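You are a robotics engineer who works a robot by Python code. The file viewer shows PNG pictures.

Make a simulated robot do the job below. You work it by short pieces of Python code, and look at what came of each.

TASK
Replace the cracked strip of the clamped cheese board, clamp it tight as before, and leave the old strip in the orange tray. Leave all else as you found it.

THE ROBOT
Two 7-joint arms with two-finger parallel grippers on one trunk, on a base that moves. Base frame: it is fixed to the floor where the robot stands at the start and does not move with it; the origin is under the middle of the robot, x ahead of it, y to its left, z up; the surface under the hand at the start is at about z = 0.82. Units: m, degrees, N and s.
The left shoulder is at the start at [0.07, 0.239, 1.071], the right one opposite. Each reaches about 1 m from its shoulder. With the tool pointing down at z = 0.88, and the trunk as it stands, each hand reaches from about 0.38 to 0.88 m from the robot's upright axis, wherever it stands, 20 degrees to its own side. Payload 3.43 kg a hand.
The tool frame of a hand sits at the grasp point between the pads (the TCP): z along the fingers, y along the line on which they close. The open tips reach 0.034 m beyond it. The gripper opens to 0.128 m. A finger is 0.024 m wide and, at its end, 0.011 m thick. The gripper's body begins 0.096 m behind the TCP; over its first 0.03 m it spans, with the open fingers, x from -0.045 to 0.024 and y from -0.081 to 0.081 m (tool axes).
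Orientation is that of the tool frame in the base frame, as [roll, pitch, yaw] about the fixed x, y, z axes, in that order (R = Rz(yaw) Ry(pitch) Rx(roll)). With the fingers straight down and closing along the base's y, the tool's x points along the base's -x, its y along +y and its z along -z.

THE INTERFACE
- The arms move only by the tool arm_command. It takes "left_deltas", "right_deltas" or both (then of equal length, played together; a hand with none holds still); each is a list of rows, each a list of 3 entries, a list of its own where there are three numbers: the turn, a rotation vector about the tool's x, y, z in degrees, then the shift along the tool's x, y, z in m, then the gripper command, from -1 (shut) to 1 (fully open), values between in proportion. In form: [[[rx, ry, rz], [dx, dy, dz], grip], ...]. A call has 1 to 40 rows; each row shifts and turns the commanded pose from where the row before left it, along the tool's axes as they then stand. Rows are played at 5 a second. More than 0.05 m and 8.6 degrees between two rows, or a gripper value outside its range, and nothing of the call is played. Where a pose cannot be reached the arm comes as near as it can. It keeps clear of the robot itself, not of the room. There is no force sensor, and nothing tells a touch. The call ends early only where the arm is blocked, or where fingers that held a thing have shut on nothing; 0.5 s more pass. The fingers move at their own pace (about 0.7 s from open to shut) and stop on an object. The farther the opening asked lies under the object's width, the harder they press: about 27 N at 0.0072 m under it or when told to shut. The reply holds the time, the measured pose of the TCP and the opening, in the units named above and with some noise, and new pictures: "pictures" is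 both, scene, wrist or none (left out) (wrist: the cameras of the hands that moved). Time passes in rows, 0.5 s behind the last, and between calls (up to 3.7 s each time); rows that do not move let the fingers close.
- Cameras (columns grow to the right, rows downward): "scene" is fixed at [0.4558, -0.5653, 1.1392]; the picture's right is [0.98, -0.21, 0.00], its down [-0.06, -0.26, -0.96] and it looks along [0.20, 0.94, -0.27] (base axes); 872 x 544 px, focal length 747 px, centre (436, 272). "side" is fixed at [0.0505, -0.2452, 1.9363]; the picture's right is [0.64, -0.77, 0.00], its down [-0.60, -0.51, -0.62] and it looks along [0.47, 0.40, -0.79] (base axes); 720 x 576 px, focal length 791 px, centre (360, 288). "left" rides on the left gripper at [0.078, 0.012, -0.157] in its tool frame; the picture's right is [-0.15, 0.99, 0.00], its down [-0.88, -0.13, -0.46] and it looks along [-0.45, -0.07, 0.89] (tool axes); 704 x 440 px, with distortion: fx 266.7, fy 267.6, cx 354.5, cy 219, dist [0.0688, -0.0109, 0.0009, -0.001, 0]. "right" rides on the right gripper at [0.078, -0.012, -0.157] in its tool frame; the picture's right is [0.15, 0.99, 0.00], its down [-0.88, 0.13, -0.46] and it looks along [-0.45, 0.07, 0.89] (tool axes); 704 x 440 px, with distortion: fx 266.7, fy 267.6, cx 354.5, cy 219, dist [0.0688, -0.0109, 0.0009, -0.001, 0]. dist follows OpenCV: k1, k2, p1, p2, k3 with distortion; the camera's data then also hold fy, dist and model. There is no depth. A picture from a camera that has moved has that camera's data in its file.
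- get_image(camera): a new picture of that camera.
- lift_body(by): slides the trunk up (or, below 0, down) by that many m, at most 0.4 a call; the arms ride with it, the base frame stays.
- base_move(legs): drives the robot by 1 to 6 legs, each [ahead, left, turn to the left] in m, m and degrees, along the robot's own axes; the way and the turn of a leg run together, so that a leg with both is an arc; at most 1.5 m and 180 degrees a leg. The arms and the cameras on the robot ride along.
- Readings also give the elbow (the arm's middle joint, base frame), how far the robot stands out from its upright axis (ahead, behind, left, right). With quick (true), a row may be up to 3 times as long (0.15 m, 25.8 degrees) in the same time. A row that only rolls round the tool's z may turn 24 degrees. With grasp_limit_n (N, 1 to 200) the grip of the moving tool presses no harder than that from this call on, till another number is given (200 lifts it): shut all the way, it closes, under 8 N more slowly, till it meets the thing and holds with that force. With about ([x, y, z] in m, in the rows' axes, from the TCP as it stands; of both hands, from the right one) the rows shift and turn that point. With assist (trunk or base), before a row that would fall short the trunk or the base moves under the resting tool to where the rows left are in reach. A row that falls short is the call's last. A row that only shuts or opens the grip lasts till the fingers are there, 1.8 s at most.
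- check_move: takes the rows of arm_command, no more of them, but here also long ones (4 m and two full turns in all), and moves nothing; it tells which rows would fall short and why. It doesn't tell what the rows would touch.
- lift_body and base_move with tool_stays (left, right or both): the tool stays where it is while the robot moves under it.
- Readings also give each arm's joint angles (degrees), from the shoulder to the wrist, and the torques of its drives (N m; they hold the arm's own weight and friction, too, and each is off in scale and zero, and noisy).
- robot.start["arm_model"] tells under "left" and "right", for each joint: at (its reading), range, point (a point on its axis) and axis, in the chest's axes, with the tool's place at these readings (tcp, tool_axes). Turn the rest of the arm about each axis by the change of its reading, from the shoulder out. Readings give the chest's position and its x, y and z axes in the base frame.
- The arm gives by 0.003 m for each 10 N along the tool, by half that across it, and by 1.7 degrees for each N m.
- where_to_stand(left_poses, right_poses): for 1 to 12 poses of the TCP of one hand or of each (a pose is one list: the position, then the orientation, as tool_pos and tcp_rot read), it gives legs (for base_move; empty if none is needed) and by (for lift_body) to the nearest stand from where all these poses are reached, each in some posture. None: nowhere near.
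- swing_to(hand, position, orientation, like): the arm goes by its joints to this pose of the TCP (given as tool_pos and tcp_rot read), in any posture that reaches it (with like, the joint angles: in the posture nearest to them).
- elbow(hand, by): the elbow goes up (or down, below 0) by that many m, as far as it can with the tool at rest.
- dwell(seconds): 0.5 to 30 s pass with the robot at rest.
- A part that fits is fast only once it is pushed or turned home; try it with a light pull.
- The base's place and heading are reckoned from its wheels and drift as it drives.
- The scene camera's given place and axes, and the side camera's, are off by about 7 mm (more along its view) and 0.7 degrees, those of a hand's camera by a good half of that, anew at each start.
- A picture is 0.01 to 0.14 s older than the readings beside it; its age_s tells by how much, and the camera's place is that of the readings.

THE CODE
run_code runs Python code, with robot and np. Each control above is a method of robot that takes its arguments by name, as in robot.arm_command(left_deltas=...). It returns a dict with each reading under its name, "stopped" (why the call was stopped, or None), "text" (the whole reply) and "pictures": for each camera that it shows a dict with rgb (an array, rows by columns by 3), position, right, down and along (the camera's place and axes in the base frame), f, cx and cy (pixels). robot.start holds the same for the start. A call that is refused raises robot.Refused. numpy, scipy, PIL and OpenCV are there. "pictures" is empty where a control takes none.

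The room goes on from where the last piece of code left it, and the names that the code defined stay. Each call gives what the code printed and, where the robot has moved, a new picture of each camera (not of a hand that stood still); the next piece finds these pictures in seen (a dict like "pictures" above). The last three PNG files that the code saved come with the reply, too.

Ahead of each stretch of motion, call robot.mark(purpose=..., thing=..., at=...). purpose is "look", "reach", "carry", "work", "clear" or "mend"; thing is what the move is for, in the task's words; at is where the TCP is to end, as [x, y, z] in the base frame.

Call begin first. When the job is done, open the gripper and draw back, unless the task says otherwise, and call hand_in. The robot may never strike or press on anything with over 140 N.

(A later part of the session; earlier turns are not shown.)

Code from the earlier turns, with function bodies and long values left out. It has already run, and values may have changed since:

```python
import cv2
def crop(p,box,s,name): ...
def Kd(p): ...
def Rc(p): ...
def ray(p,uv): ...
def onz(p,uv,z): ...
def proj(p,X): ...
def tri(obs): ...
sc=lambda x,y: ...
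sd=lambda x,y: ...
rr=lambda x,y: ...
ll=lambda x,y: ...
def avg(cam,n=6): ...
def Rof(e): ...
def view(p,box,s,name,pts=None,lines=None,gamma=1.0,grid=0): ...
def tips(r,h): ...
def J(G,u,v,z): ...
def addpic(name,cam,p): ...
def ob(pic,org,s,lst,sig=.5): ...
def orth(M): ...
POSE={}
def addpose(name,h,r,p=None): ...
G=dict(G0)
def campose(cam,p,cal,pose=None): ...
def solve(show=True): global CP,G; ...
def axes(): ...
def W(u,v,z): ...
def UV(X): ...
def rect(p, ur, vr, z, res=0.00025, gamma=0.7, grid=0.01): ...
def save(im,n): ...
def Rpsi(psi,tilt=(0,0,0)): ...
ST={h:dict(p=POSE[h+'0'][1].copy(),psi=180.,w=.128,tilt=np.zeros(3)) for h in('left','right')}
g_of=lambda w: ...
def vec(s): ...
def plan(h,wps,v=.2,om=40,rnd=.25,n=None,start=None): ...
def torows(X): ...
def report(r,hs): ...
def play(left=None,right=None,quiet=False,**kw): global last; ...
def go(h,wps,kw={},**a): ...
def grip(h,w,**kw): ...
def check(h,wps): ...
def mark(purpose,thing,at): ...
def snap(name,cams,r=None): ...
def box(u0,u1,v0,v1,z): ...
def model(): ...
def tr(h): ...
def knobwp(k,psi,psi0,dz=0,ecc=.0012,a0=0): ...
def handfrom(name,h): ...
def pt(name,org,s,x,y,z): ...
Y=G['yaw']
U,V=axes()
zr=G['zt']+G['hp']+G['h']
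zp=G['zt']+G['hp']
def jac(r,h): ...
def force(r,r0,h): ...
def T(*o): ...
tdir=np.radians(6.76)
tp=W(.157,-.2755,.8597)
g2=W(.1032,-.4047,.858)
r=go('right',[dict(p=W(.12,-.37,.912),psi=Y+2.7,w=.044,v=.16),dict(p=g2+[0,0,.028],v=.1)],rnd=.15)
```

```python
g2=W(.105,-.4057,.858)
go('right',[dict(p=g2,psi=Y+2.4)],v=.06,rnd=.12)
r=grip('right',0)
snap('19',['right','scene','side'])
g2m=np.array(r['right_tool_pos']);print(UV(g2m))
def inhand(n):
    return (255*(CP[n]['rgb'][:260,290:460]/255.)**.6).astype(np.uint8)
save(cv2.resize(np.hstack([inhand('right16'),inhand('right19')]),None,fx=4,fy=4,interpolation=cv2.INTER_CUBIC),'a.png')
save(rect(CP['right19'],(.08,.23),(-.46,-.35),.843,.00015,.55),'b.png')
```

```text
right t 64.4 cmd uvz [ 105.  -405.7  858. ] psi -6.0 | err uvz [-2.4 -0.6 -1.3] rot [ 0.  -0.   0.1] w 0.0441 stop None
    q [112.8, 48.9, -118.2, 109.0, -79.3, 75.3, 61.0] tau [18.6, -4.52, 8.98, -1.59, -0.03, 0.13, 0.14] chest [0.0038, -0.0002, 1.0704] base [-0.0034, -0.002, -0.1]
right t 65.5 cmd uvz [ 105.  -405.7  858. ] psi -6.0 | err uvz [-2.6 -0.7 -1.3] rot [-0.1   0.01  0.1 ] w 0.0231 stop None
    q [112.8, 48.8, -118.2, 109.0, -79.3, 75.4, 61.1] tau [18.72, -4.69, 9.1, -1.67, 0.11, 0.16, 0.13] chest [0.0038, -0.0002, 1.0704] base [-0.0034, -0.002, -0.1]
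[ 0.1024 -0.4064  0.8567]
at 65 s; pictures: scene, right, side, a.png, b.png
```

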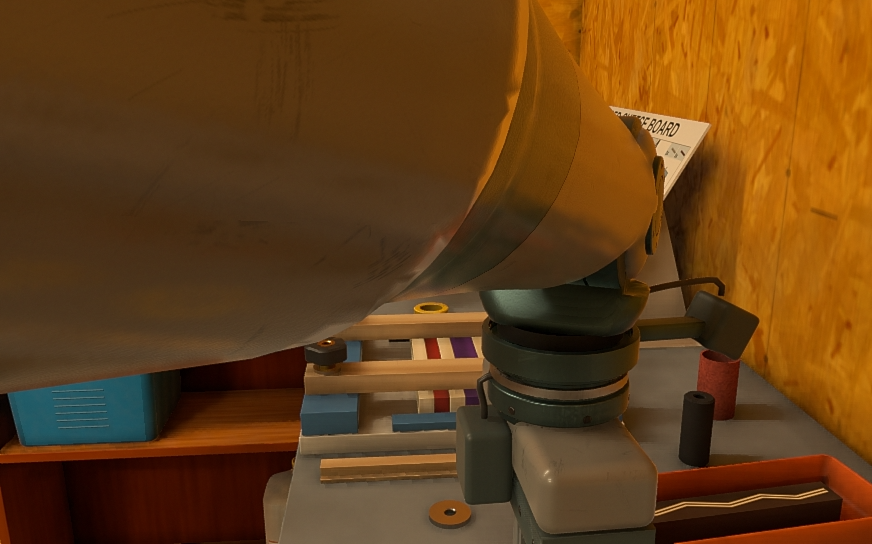

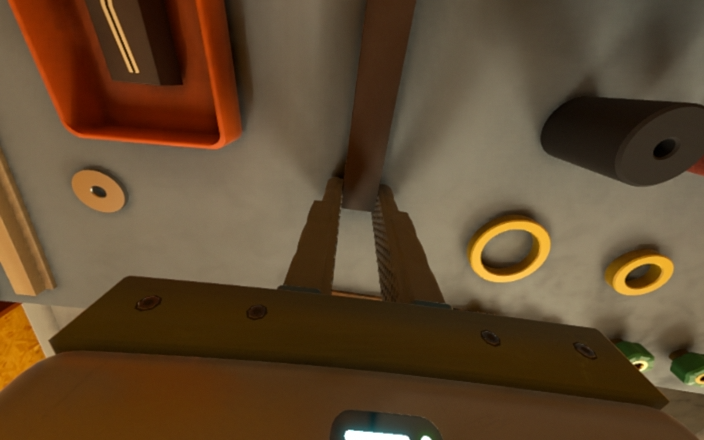

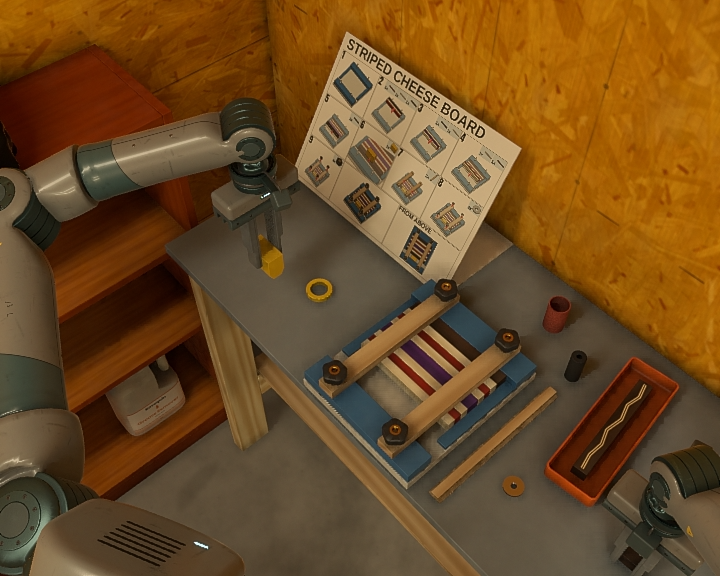

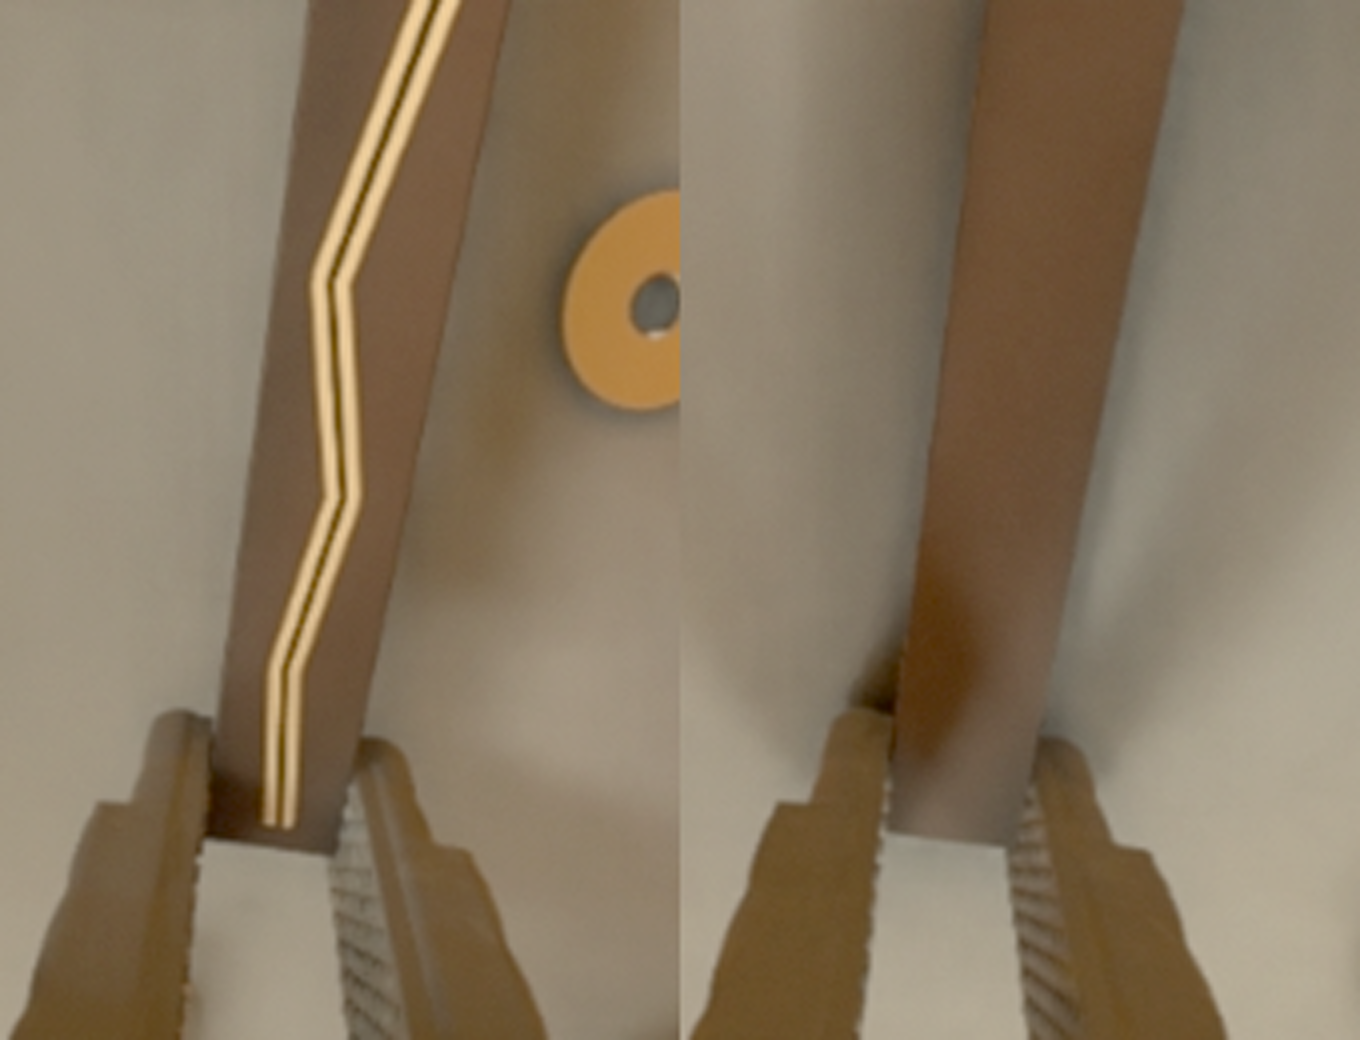

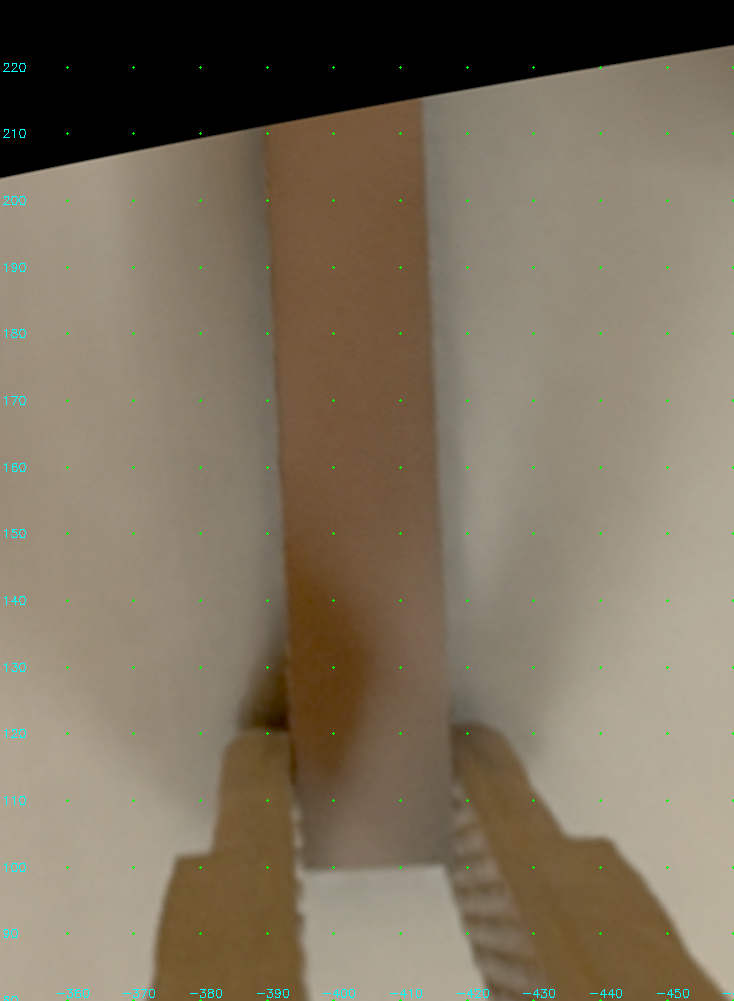

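```python
th=3.
uline=lambda v:.0145+(v+.1193)*np.tan(np.radians(th))
ins=lambda v,z:W(uline(v)+.002,v+.001,z)
mark('carry','new strip',ins(-.15,.874))
r=go('right',[dict(p=g2+[0,0,.045],psi=Y+4,v=.09),dict(p=ins(-.338,.9),psi=Y+90-th-3,tilt=-U*.6),dict(p=ins(-.325,.8805),psi=Y+90-th,v=.05)],om=36,rnd=.18)
snap('20',['right','scene','side'])
def stripbox(name,dz=0):
    R,t,w=POSE[name];c=[t+R@np.array([x,y,.0352-.0215+dz]) for x,y in((-.0023,-.012),(.198,-.012),(.198,.012),(-.0023,.012))]
    return [(c[i],c[(i+1)%4]) for i in range(4)]
print([UV(a[0])*1000 for a in stripbox('right20')])
view(CP['side20'],(380,390,560,550),7,'a.png',gamma=.6,lines=stripbox('right20'))
view(CP['scene20'],(300,340,460,544),5,'b.png',gamma=.6,lines=stripbox('right20'))
save(cv2.resize(np.hstack([inhand('right19'),inhand('right20')]),None,fx=3,fy=3,interpolation=cv2.INTER_CUBIC),'c.png')
```

```text
right t 69.4 cmd uvz [   5.7 -324.   880.5] psi 78.6 | err uvz [-1.4 -1.9  0.4] rot [0.12 0.11 0.1 ] w 0.0231 stop None
    q [112.1, 43.7, -109.9, 124.8, -79.3, 78.1, -1.4] tau [17.94, -2.57, 9.05, -1.37, 0.16, 0.09, 0.18] chest [0.0047, -0.001, 1.0696] base [-0.0034, -0.002, -0.1]
[array([  -7.5173, -328.1941,  867.4544]), array([   2.7009, -128.1632,  865.634 ]), array([  26.6696, -129.3881,  865.5767]), array([  16.4513, -329.419 ,  867.3971])]
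at 69 s; pictures: scene, right, side, a.png, b.png, c.png
```

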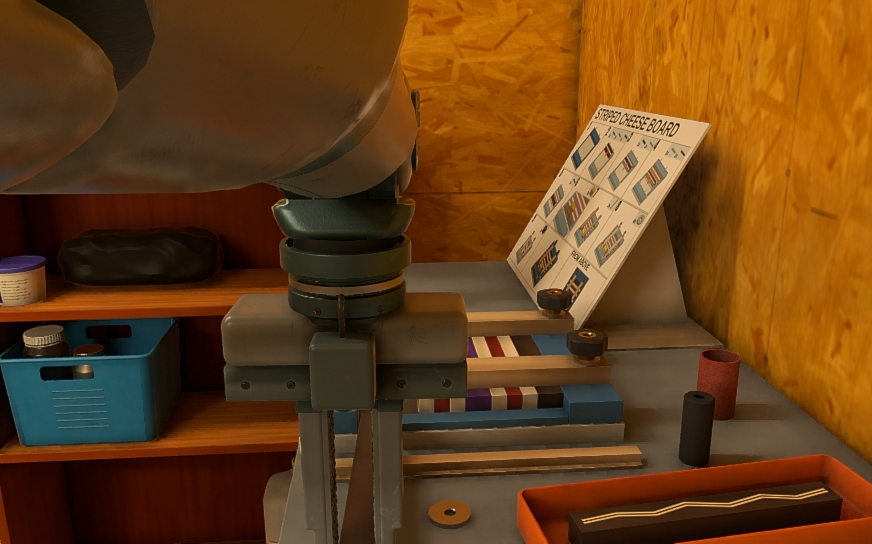

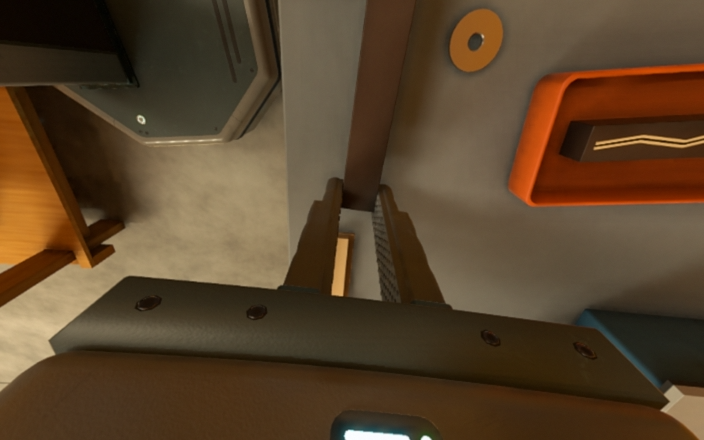

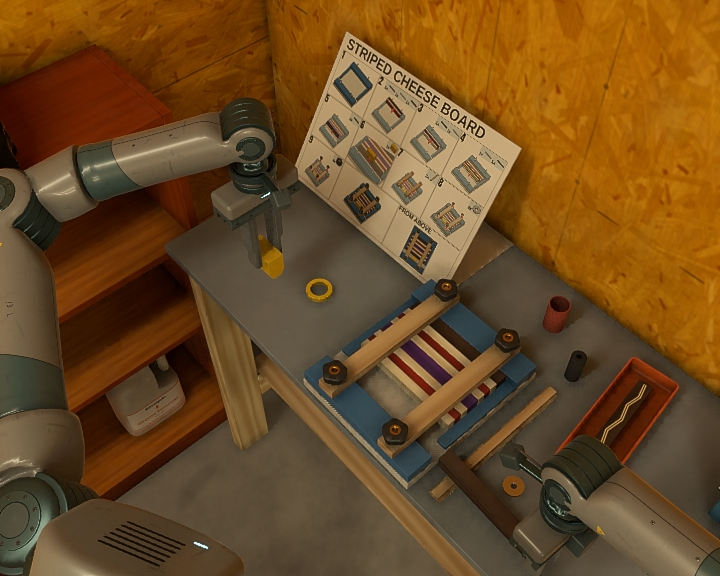

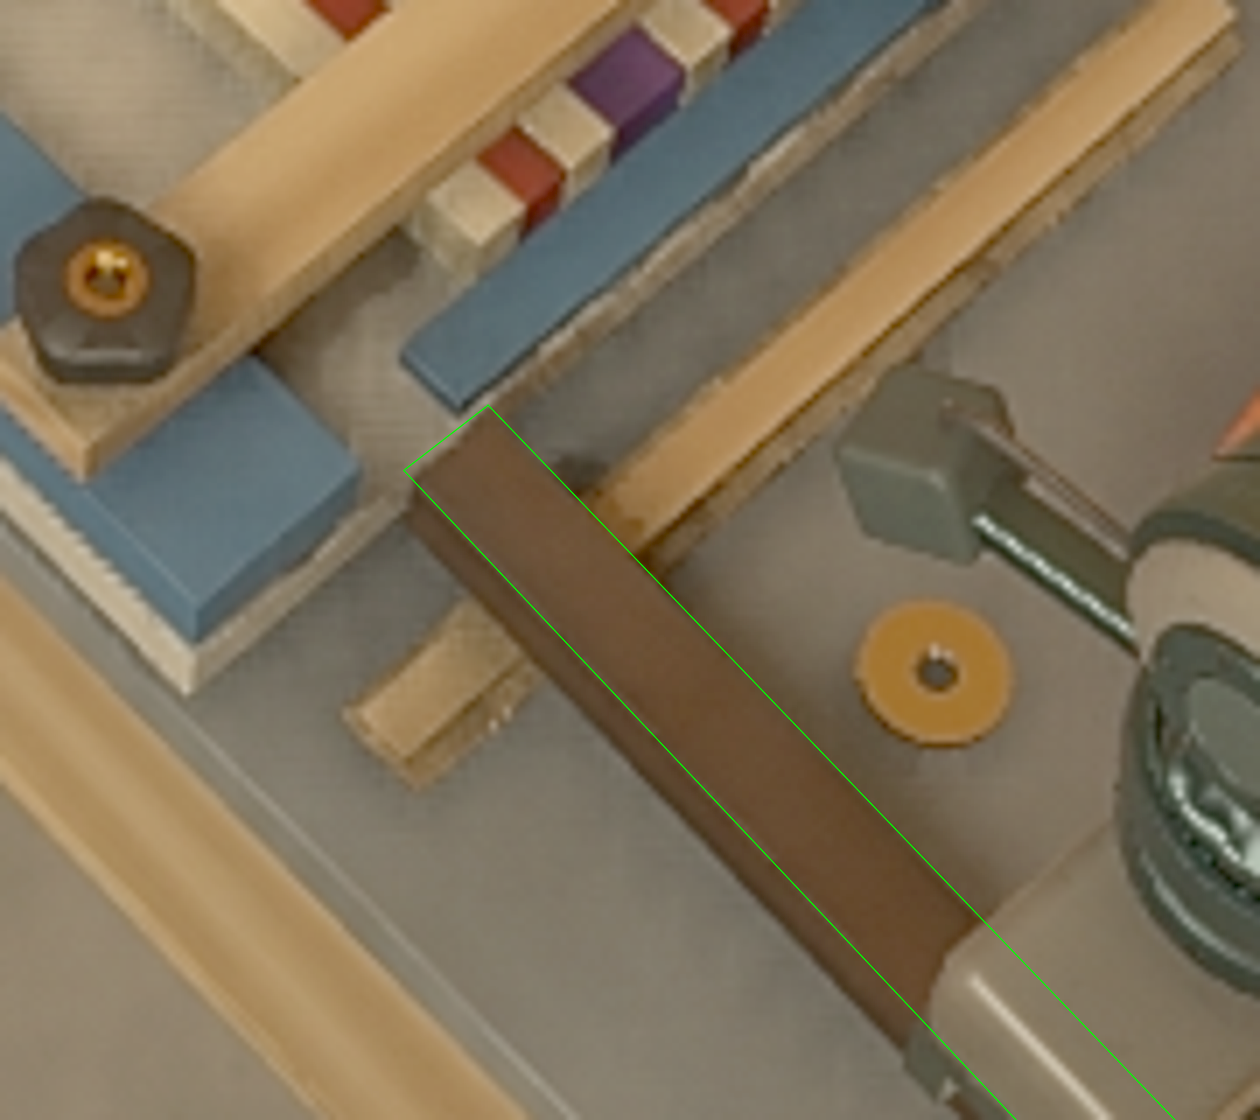

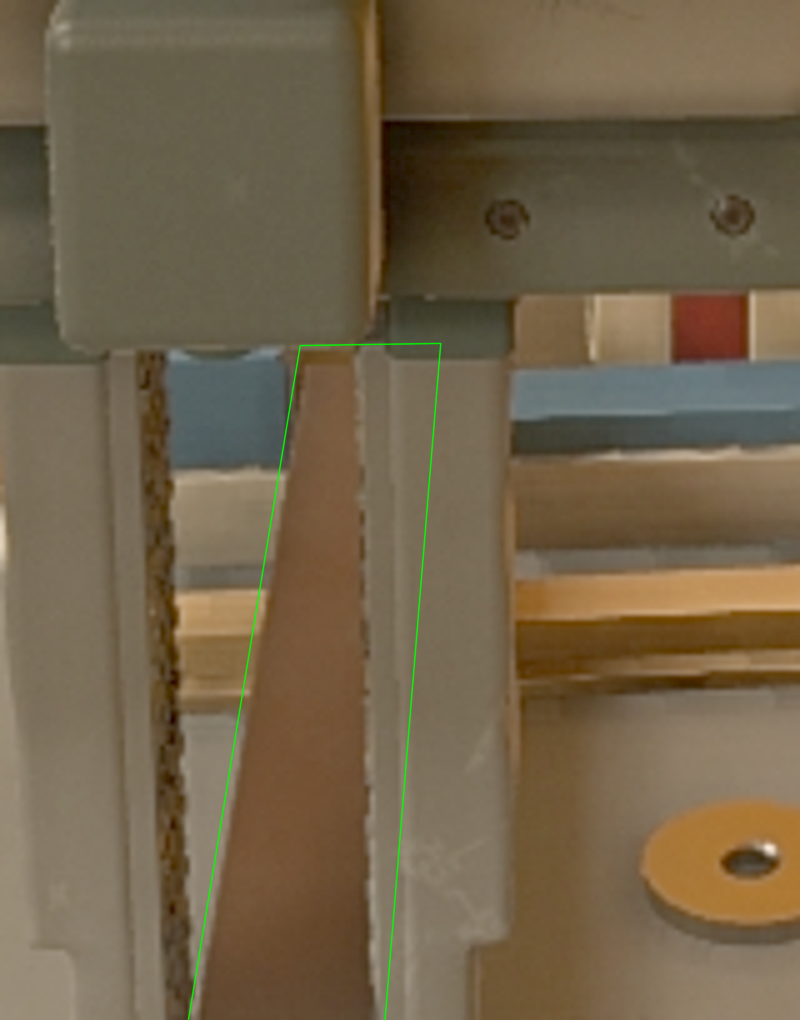

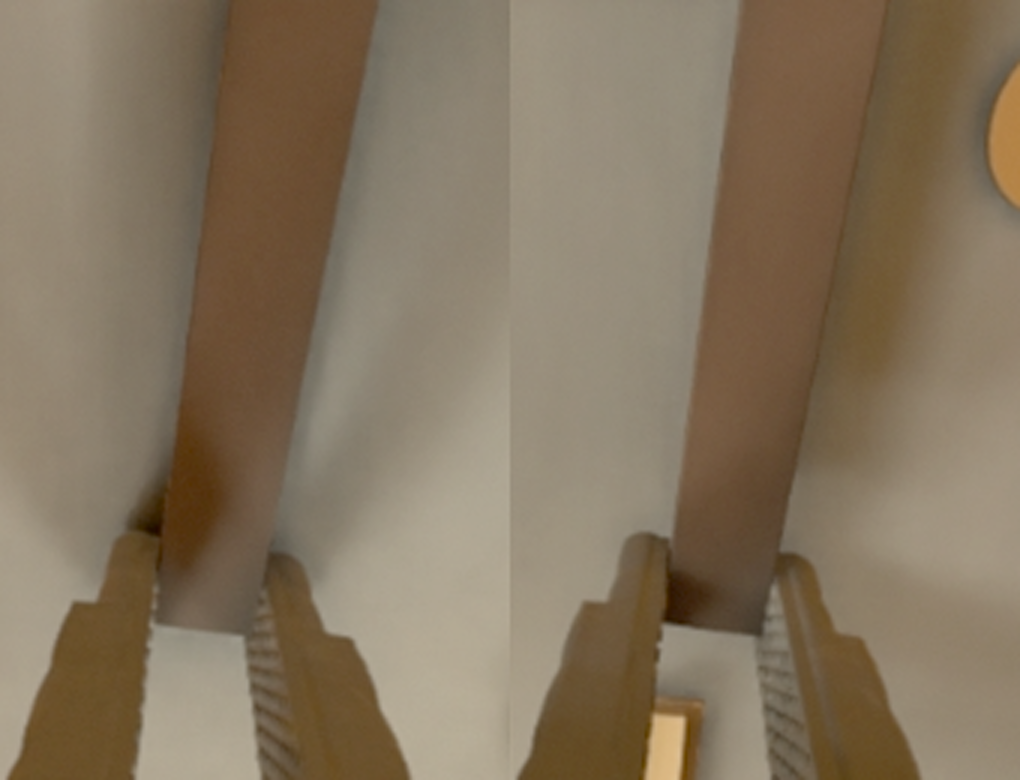

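```python
r20=last
r=go('right',[dict(p=ins(-.308,.8795),v=.04),dict(p=ins(-.295,.8738),v=.025),dict(p=ins(-.274,.8738),v=.025)],rnd=.12)
print(force(r,r20,'right'))
snap('21',['right','scene','side'])
print([UV(a[0])*1000 for a in stripbox('right21')])
view(CP['side21'],(360,370,540,530),7,'a.png',gamma=.6,lines=stripbox('right21'))
save(cv2.resize(np.hstack([inhand('right20'),inhand('right21')]),None,fx=3,fy=3,interpolation=cv2.INTER_CUBIC),'c.png')
```

```text
right t 71.9 cmd uvz [   8.4 -273.   873.8] psi 78.6 | err uvz [-1.  -6.  -1.4] rot [0.26 0.29 0.3 ] w 0.0231 stop None
    q [110.6, 36.4, -109.6, 121.8, -79.3, 76.1, 2.4] tau [18.94, -5.09, 11.48, -2.15, 0.13, -1.75, 0.28] chest [0.0041, -0.001, 1.0712] base [-0.0034, -0.0022, -0.1]
[0.4 7.  1.5]
[array([  -4.4546, -281.049 ,  859.0711]), array([  5.1332, -80.9853, 857.4315]), array([ 29.1054, -82.1351, 857.3218]), array([  19.5176, -282.1988,  858.9614])]
at 72 s; pictures: scene, right, side, a.png, c.png
```

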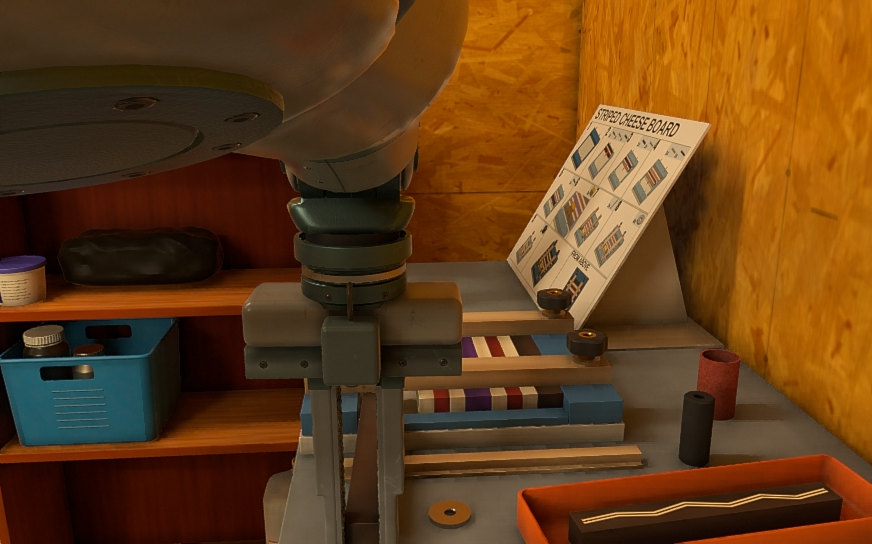

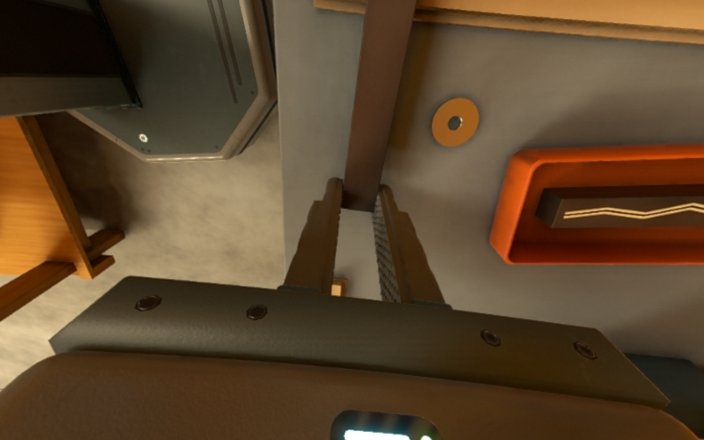

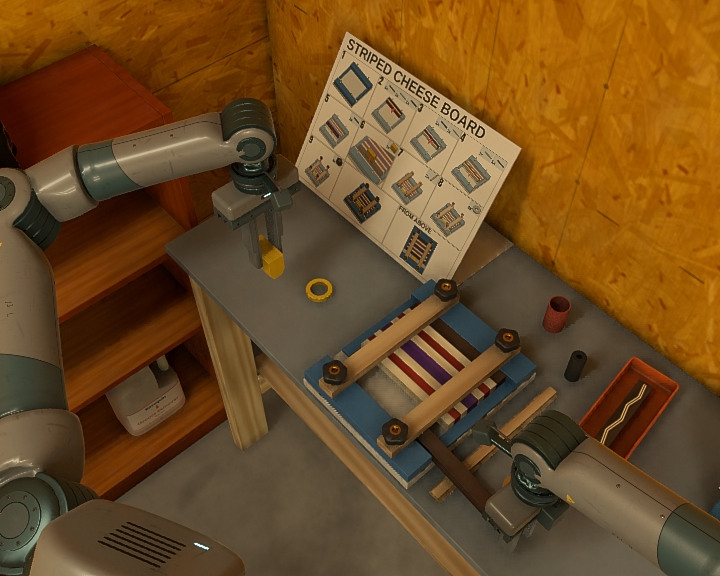

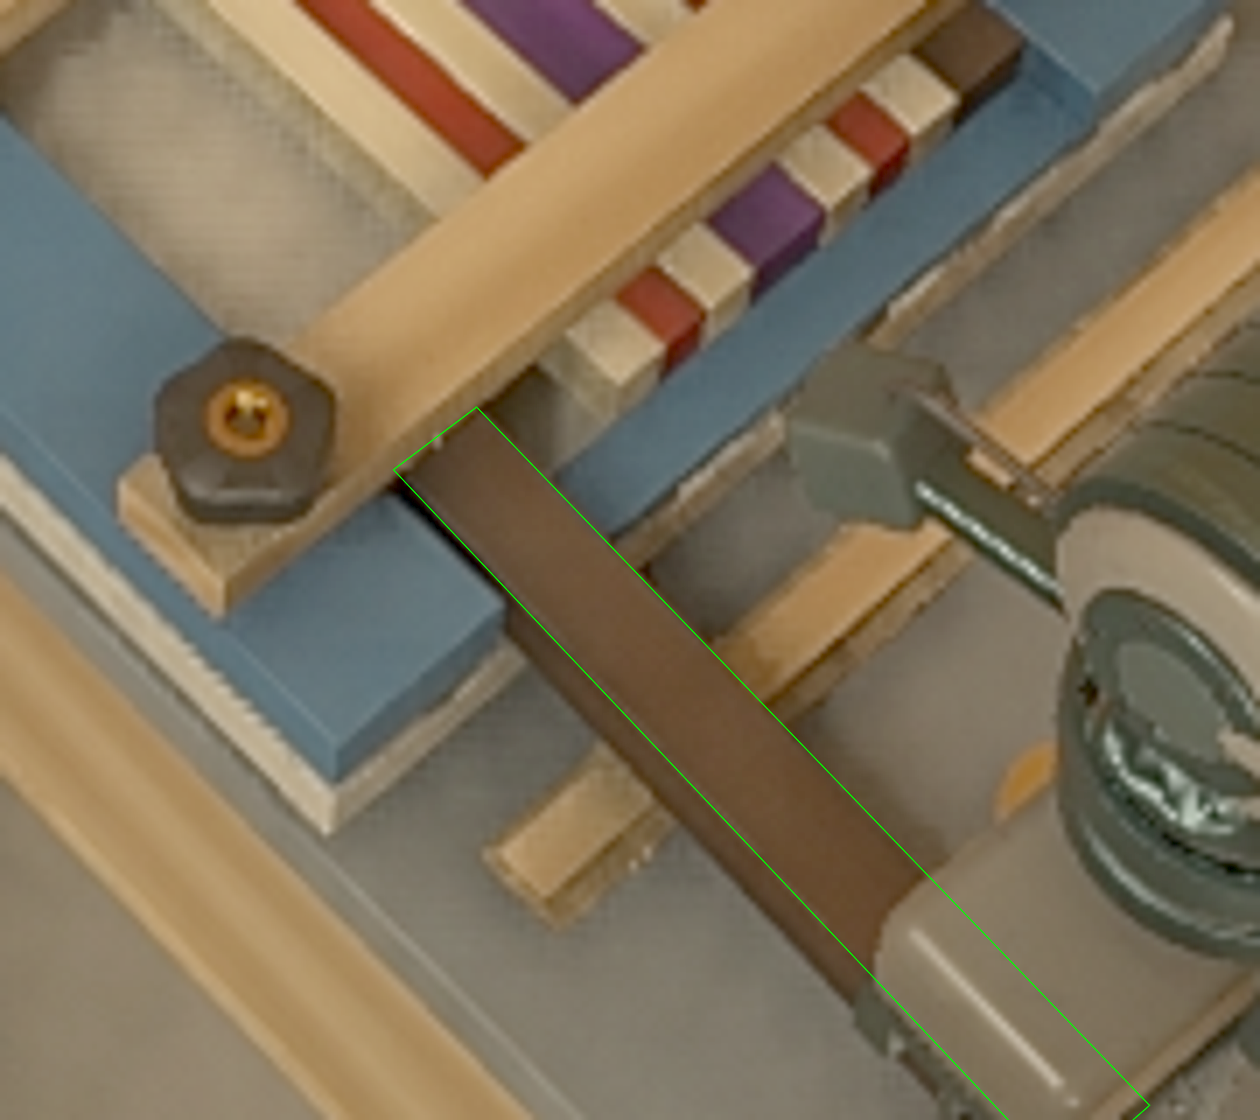

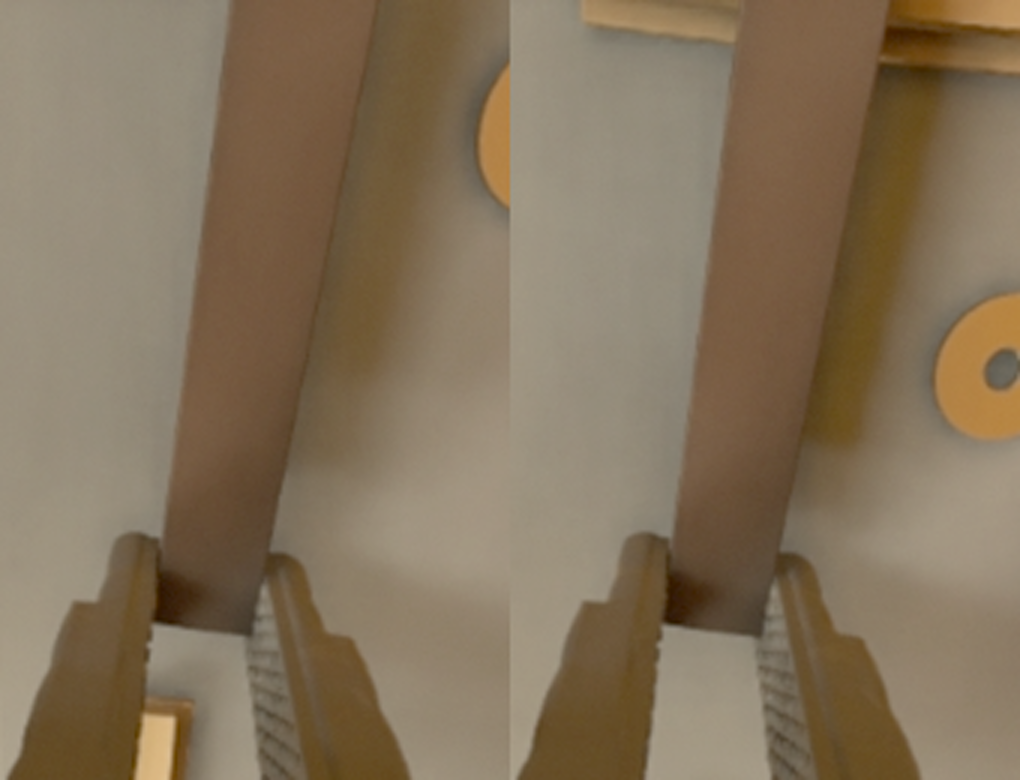

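```python
def insp(vtop,t,extra=1.2,roll=-.6,dz=.0008,**k):
    a=np.radians(t);v=vtop-.198*np.cos(a)+.0137*np.sin(a);z=zp+.198*np.sin(a)+.0352*np.cos(a)+dz
    return dict(p=ins(v,z),tilt=-U*(t+extra)+V*roll,**k)
mark('mend','new strip',insp(-.07,.6)['p'])
r=go('right',[insp(-.0845,.5,v=.03),insp(-.0845,6,v=.035),insp(-.0765,6,v=.012),insp(-.074,2.5,v=.02),insp(-.069,.6,v=.015)],rnd=.1)
print(force(r,r20,'right'))
snap('22',['right','scene','side'])
print([UV(a[0])*1000 for a in stripbox('right22')])
view(CP['side22'],(360,370,540,530),7,'a.png',gamma=.6,lines=stripbox('right22'))
save(np.hstack([rect(CP[n],(-.06,.1),(-.1,-.04),zr+G['ch'],.0002,.6) for n in('side20','side21','side22')]),'b.png')
```

```text
right t 75.1 cmd uvz [   8.8 -265.8  876.1] psi 78.6 | err uvz [-1.5 -3.7 -0.9] rot [-0.41  0.18 -0.19] w 0.0231 stop None
    q [110.7, 34.3, -109.1, 121.3, -79.5, 77.4, 4.5] tau [19.23, -2.4, 9.83, -1.48, -0.25, -0.58, 0.17] chest [0.005, -0.0001, 1.0708] base [-0.0034, -0.002, -0.1]
[1.2 2.3 1.2]
[array([  -4.5776, -271.4843,  861.6893]), array([  6.5828, -71.6383, 854.132 ]), array([ 30.5446, -72.9666, 854.3925]), array([  19.3842, -272.8126,  861.9498])]
at 75 s; pictures: scene, right, side, a.png, b.png
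```

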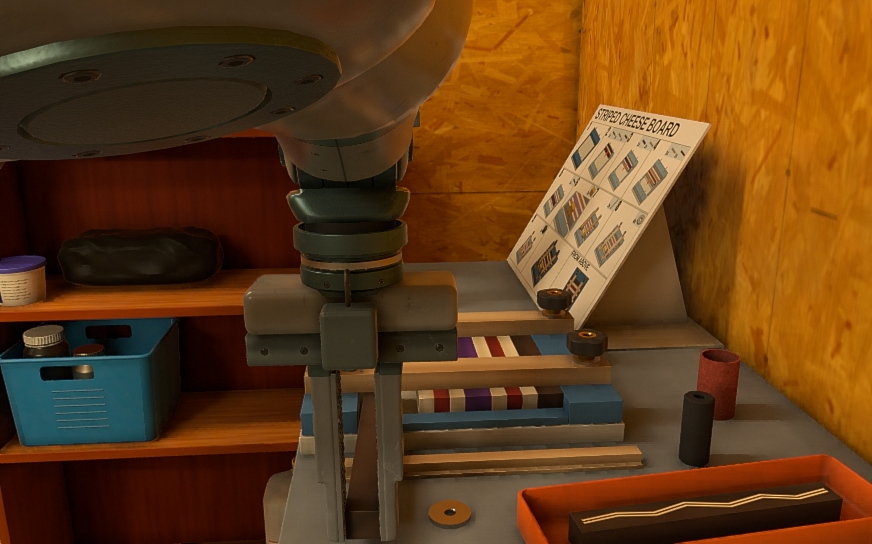

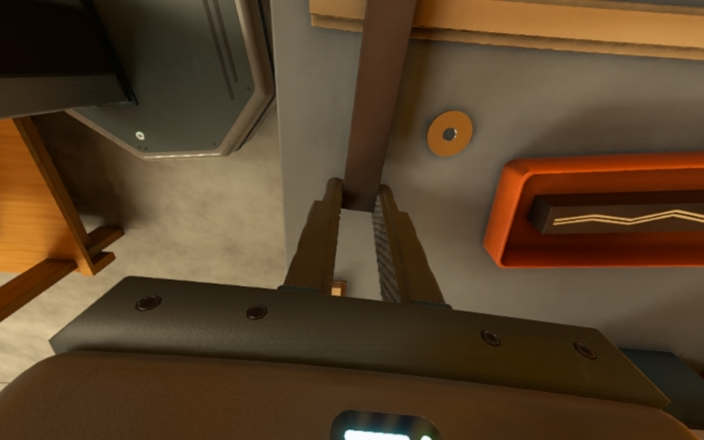

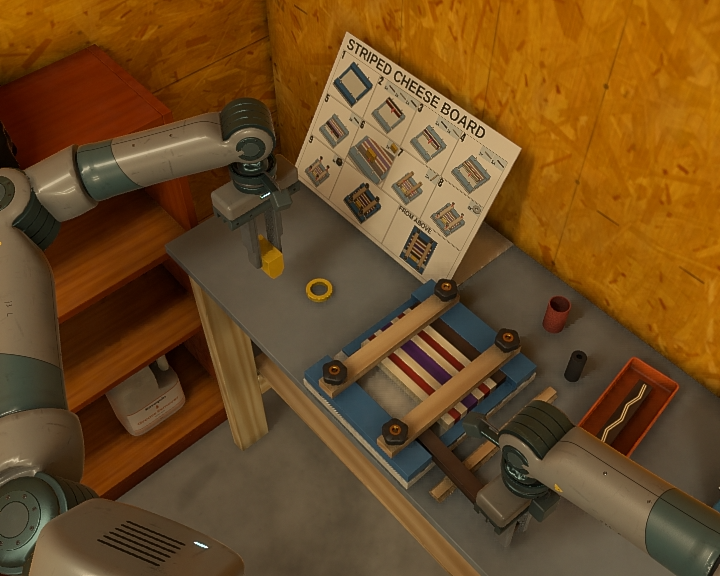

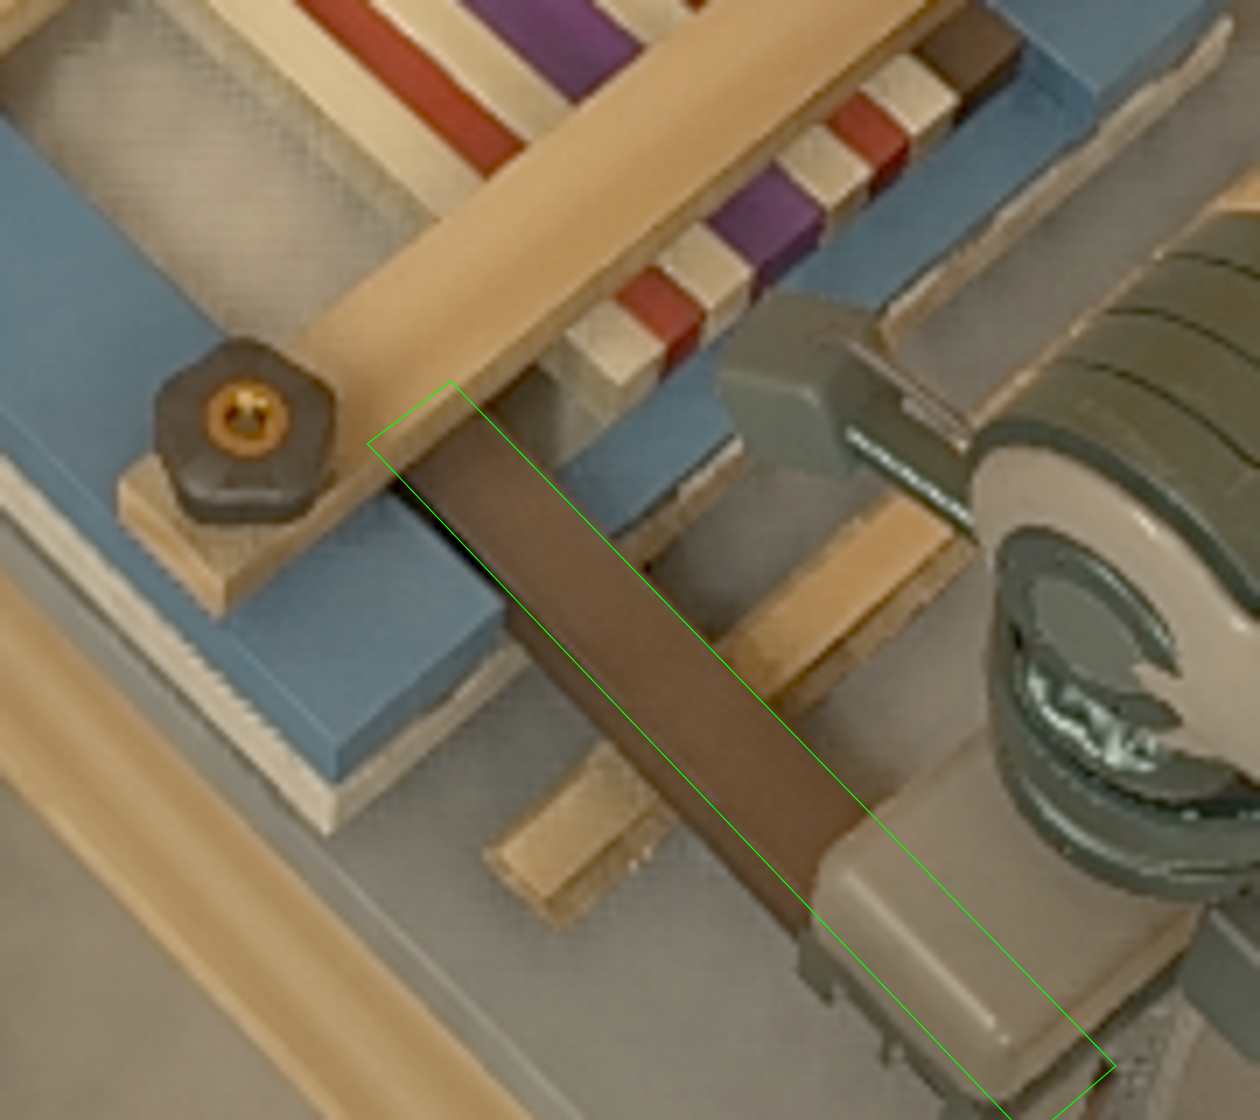

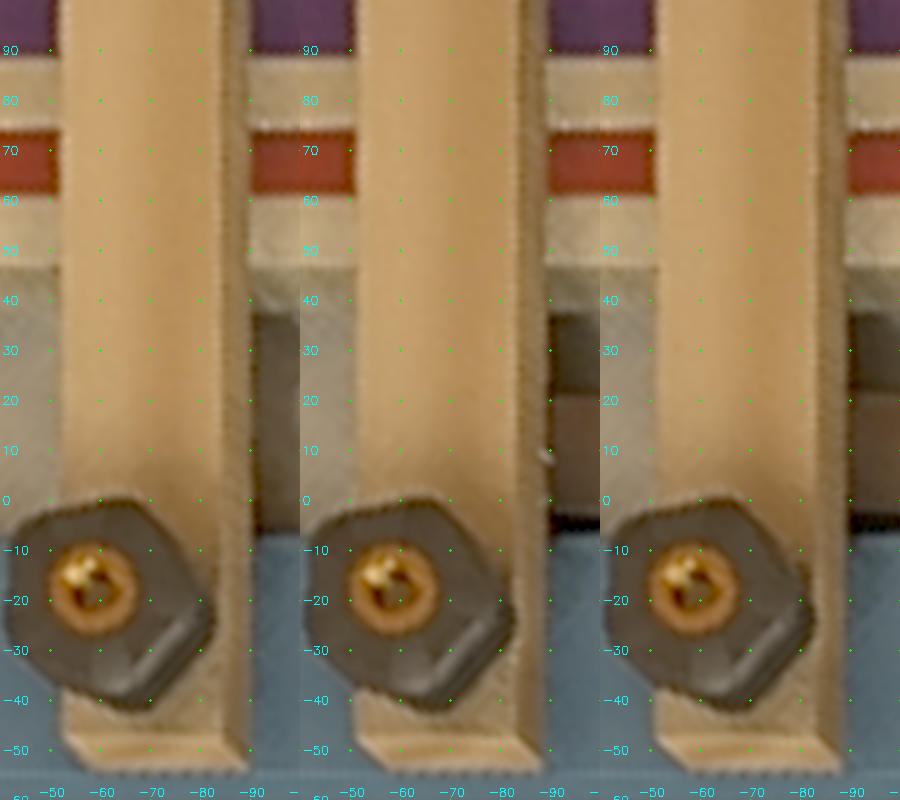

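```python
mark('carry','new strip',insp(.062,0)['p'])
r=go('right',[insp(-.05,.2,roll=-.12,v=.04),insp(.048,.2,roll=-.12,v=.07)],rnd=.15)
print(force(r,r20,'right'))
snap('23',['right','scene','side'])
print([UV(a[0])*1000 for a in stripbox('right23')])
save(rect(CP['side23'],(-.03,.08),(-.16,.1),zr,.0002,.6),'a.png')
view(CP['scene23'],(300,300,460,480),6,'b.png',gamma=.7)
save(rect(CP['right23'],(-.03,.08),(-.17,-.03),zr,.00015,.6),'c.png')
```

```text
right t 77.8 cmd uvz [  14.9 -149.   874.7] psi 78.6 | err uvz [-0.2 -0.7  0.6] rot [-0.48  0.19 -0.1 ] w 0.0231 stop None
    q [108.9, 18.2, -107.0, 109.2, -76.3, 76.0, 7.9] tau [19.23, -0.67, 8.6, -2.17, -0.5, -0.87, 0.22] chest [0.0038, -0.0003, 1.0704] base [-0.0034, -0.002, -0.1]
[ 2.6  2.8 -0.3]
[array([   2.7355, -152.939 ,  861.9809]), array([ 13.5597,  46.9641, 855.5261]), array([ 37.5246,  45.6692, 855.6094]), array([  26.7004, -154.2339,  862.0642])]
at 78 s; pictures: scene, right, side, a.png, b.png, c.png
```

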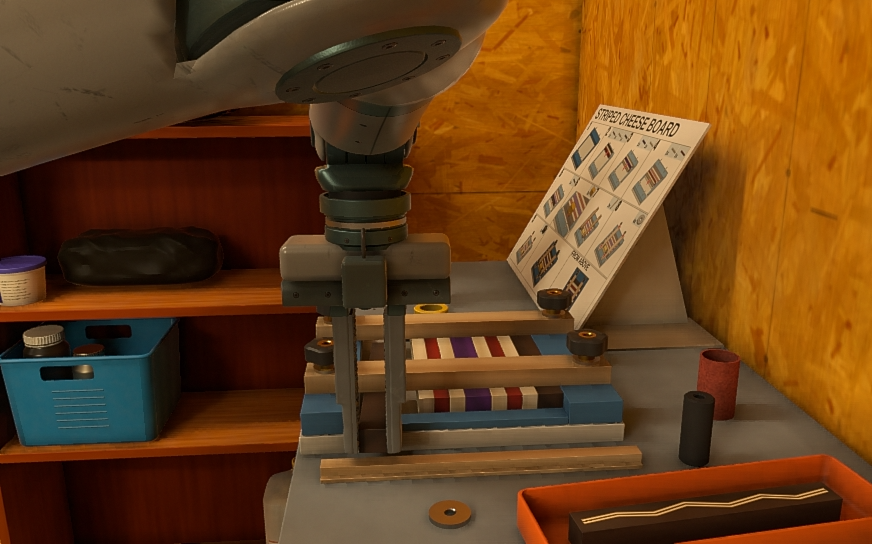

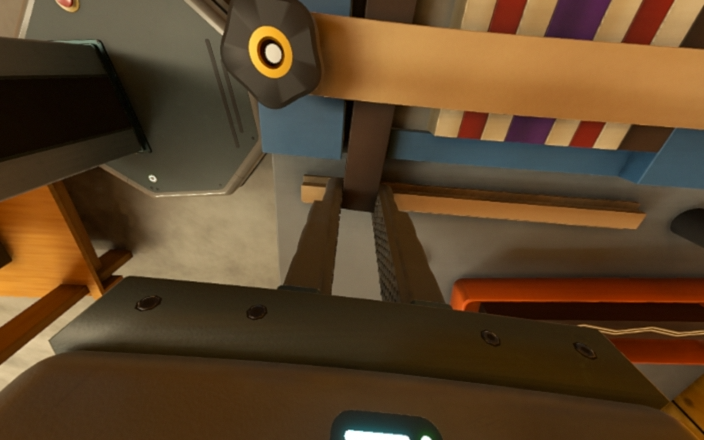

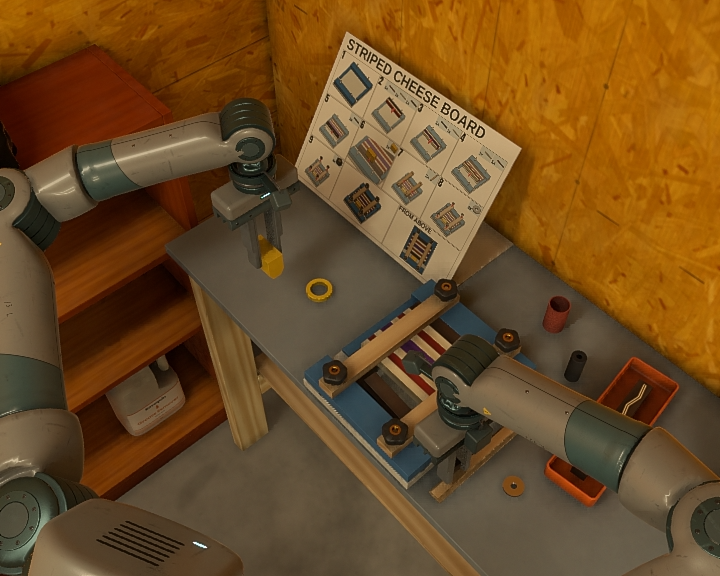

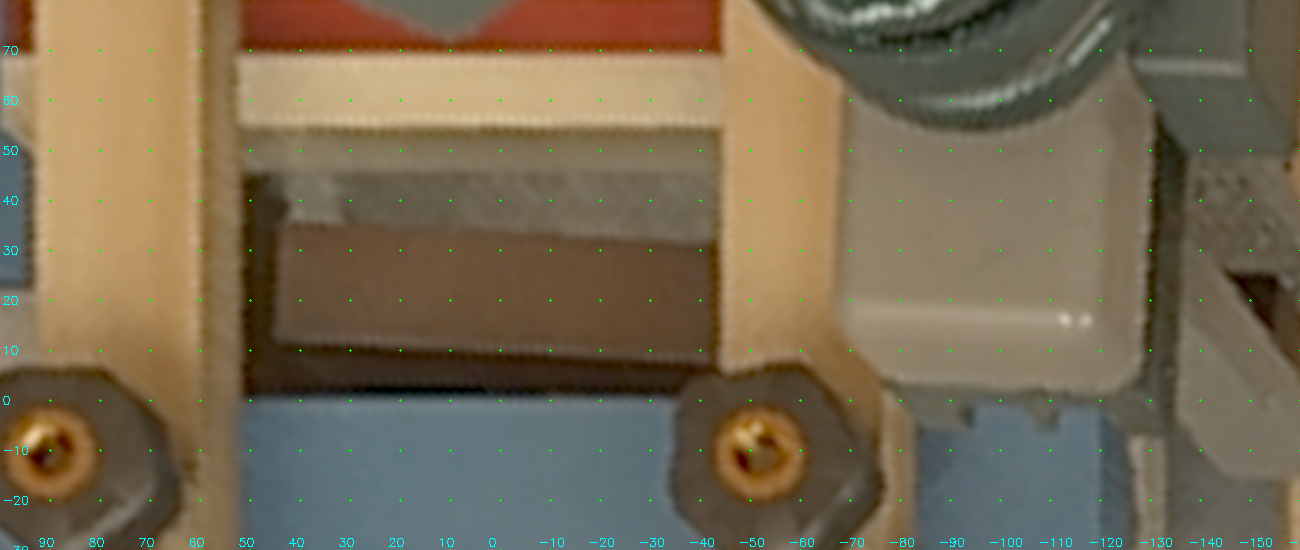

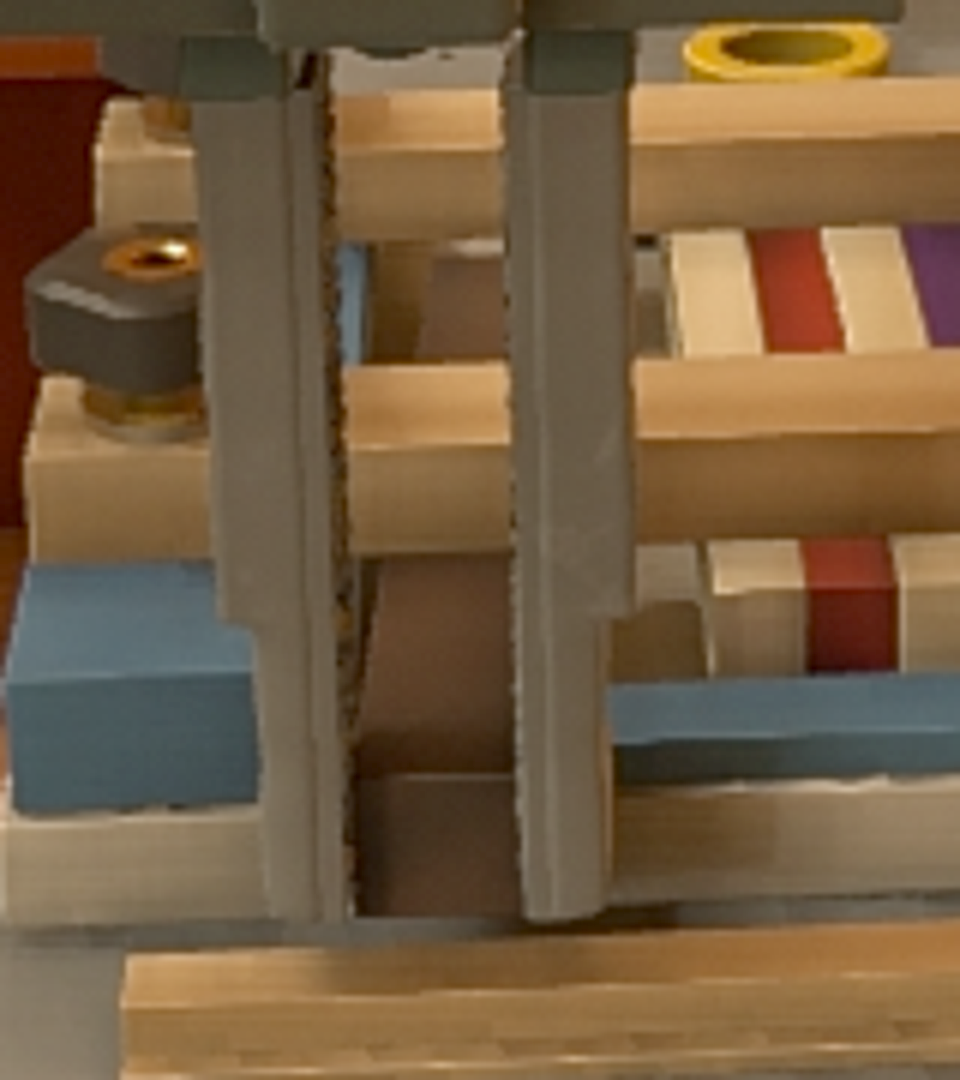

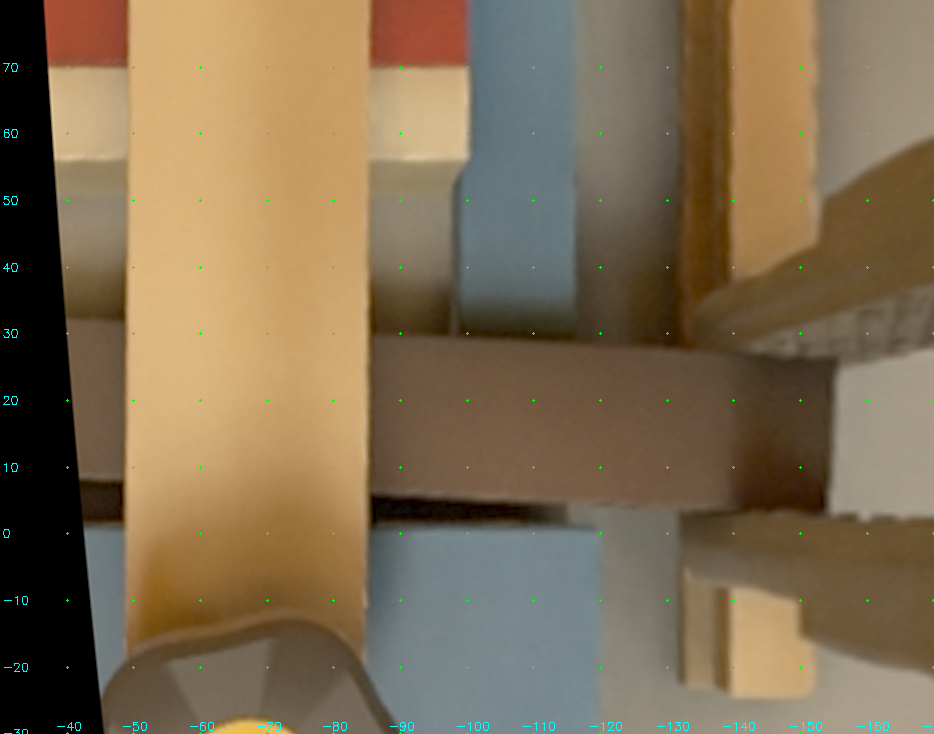

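```python
r=go('right',[insp(.0605,.1,roll=-.12,v=.02)],rnd=.1)
f=force(r,r20,'right');print(f)
ev=(np.array(r['right_tool_pos'])-ST['right']['p'])@V
snap('24',['right','scene','side'])
save(rect(CP['side24'],(-.03,.08),(-.16,.1),zr,.0002,.6),'a.png')
view(CP['scene24'],(300,300,460,480),6,'b.png',gamma=.7)
save(rect(CP['right24'],(-.03,.08),(-.17,-.03),zr,.00015,.6),'c.png')
```

```text
right t 79.0 cmd uvz [  15.5 -136.5  874.3] psi 78.6 | err uvz [-2.  -1.3  2. ] rot [-0.58  0.21 -0.1 ] w 0.0231 stop None
    q [108.6, 16.7, -106.6, 107.7, -76.0, 76.2, 8.1] tau [19.52, 0.07, 8.6, -1.65, -0.17, -0.63, 0.24] chest [0.004, 0.0001, 1.0704] base [-0.0034, -0.002, -0.1]
[1.5 1.6 0.9]
at 79 s; pictures: scene, right, side, a.png, b.png, c.png
```

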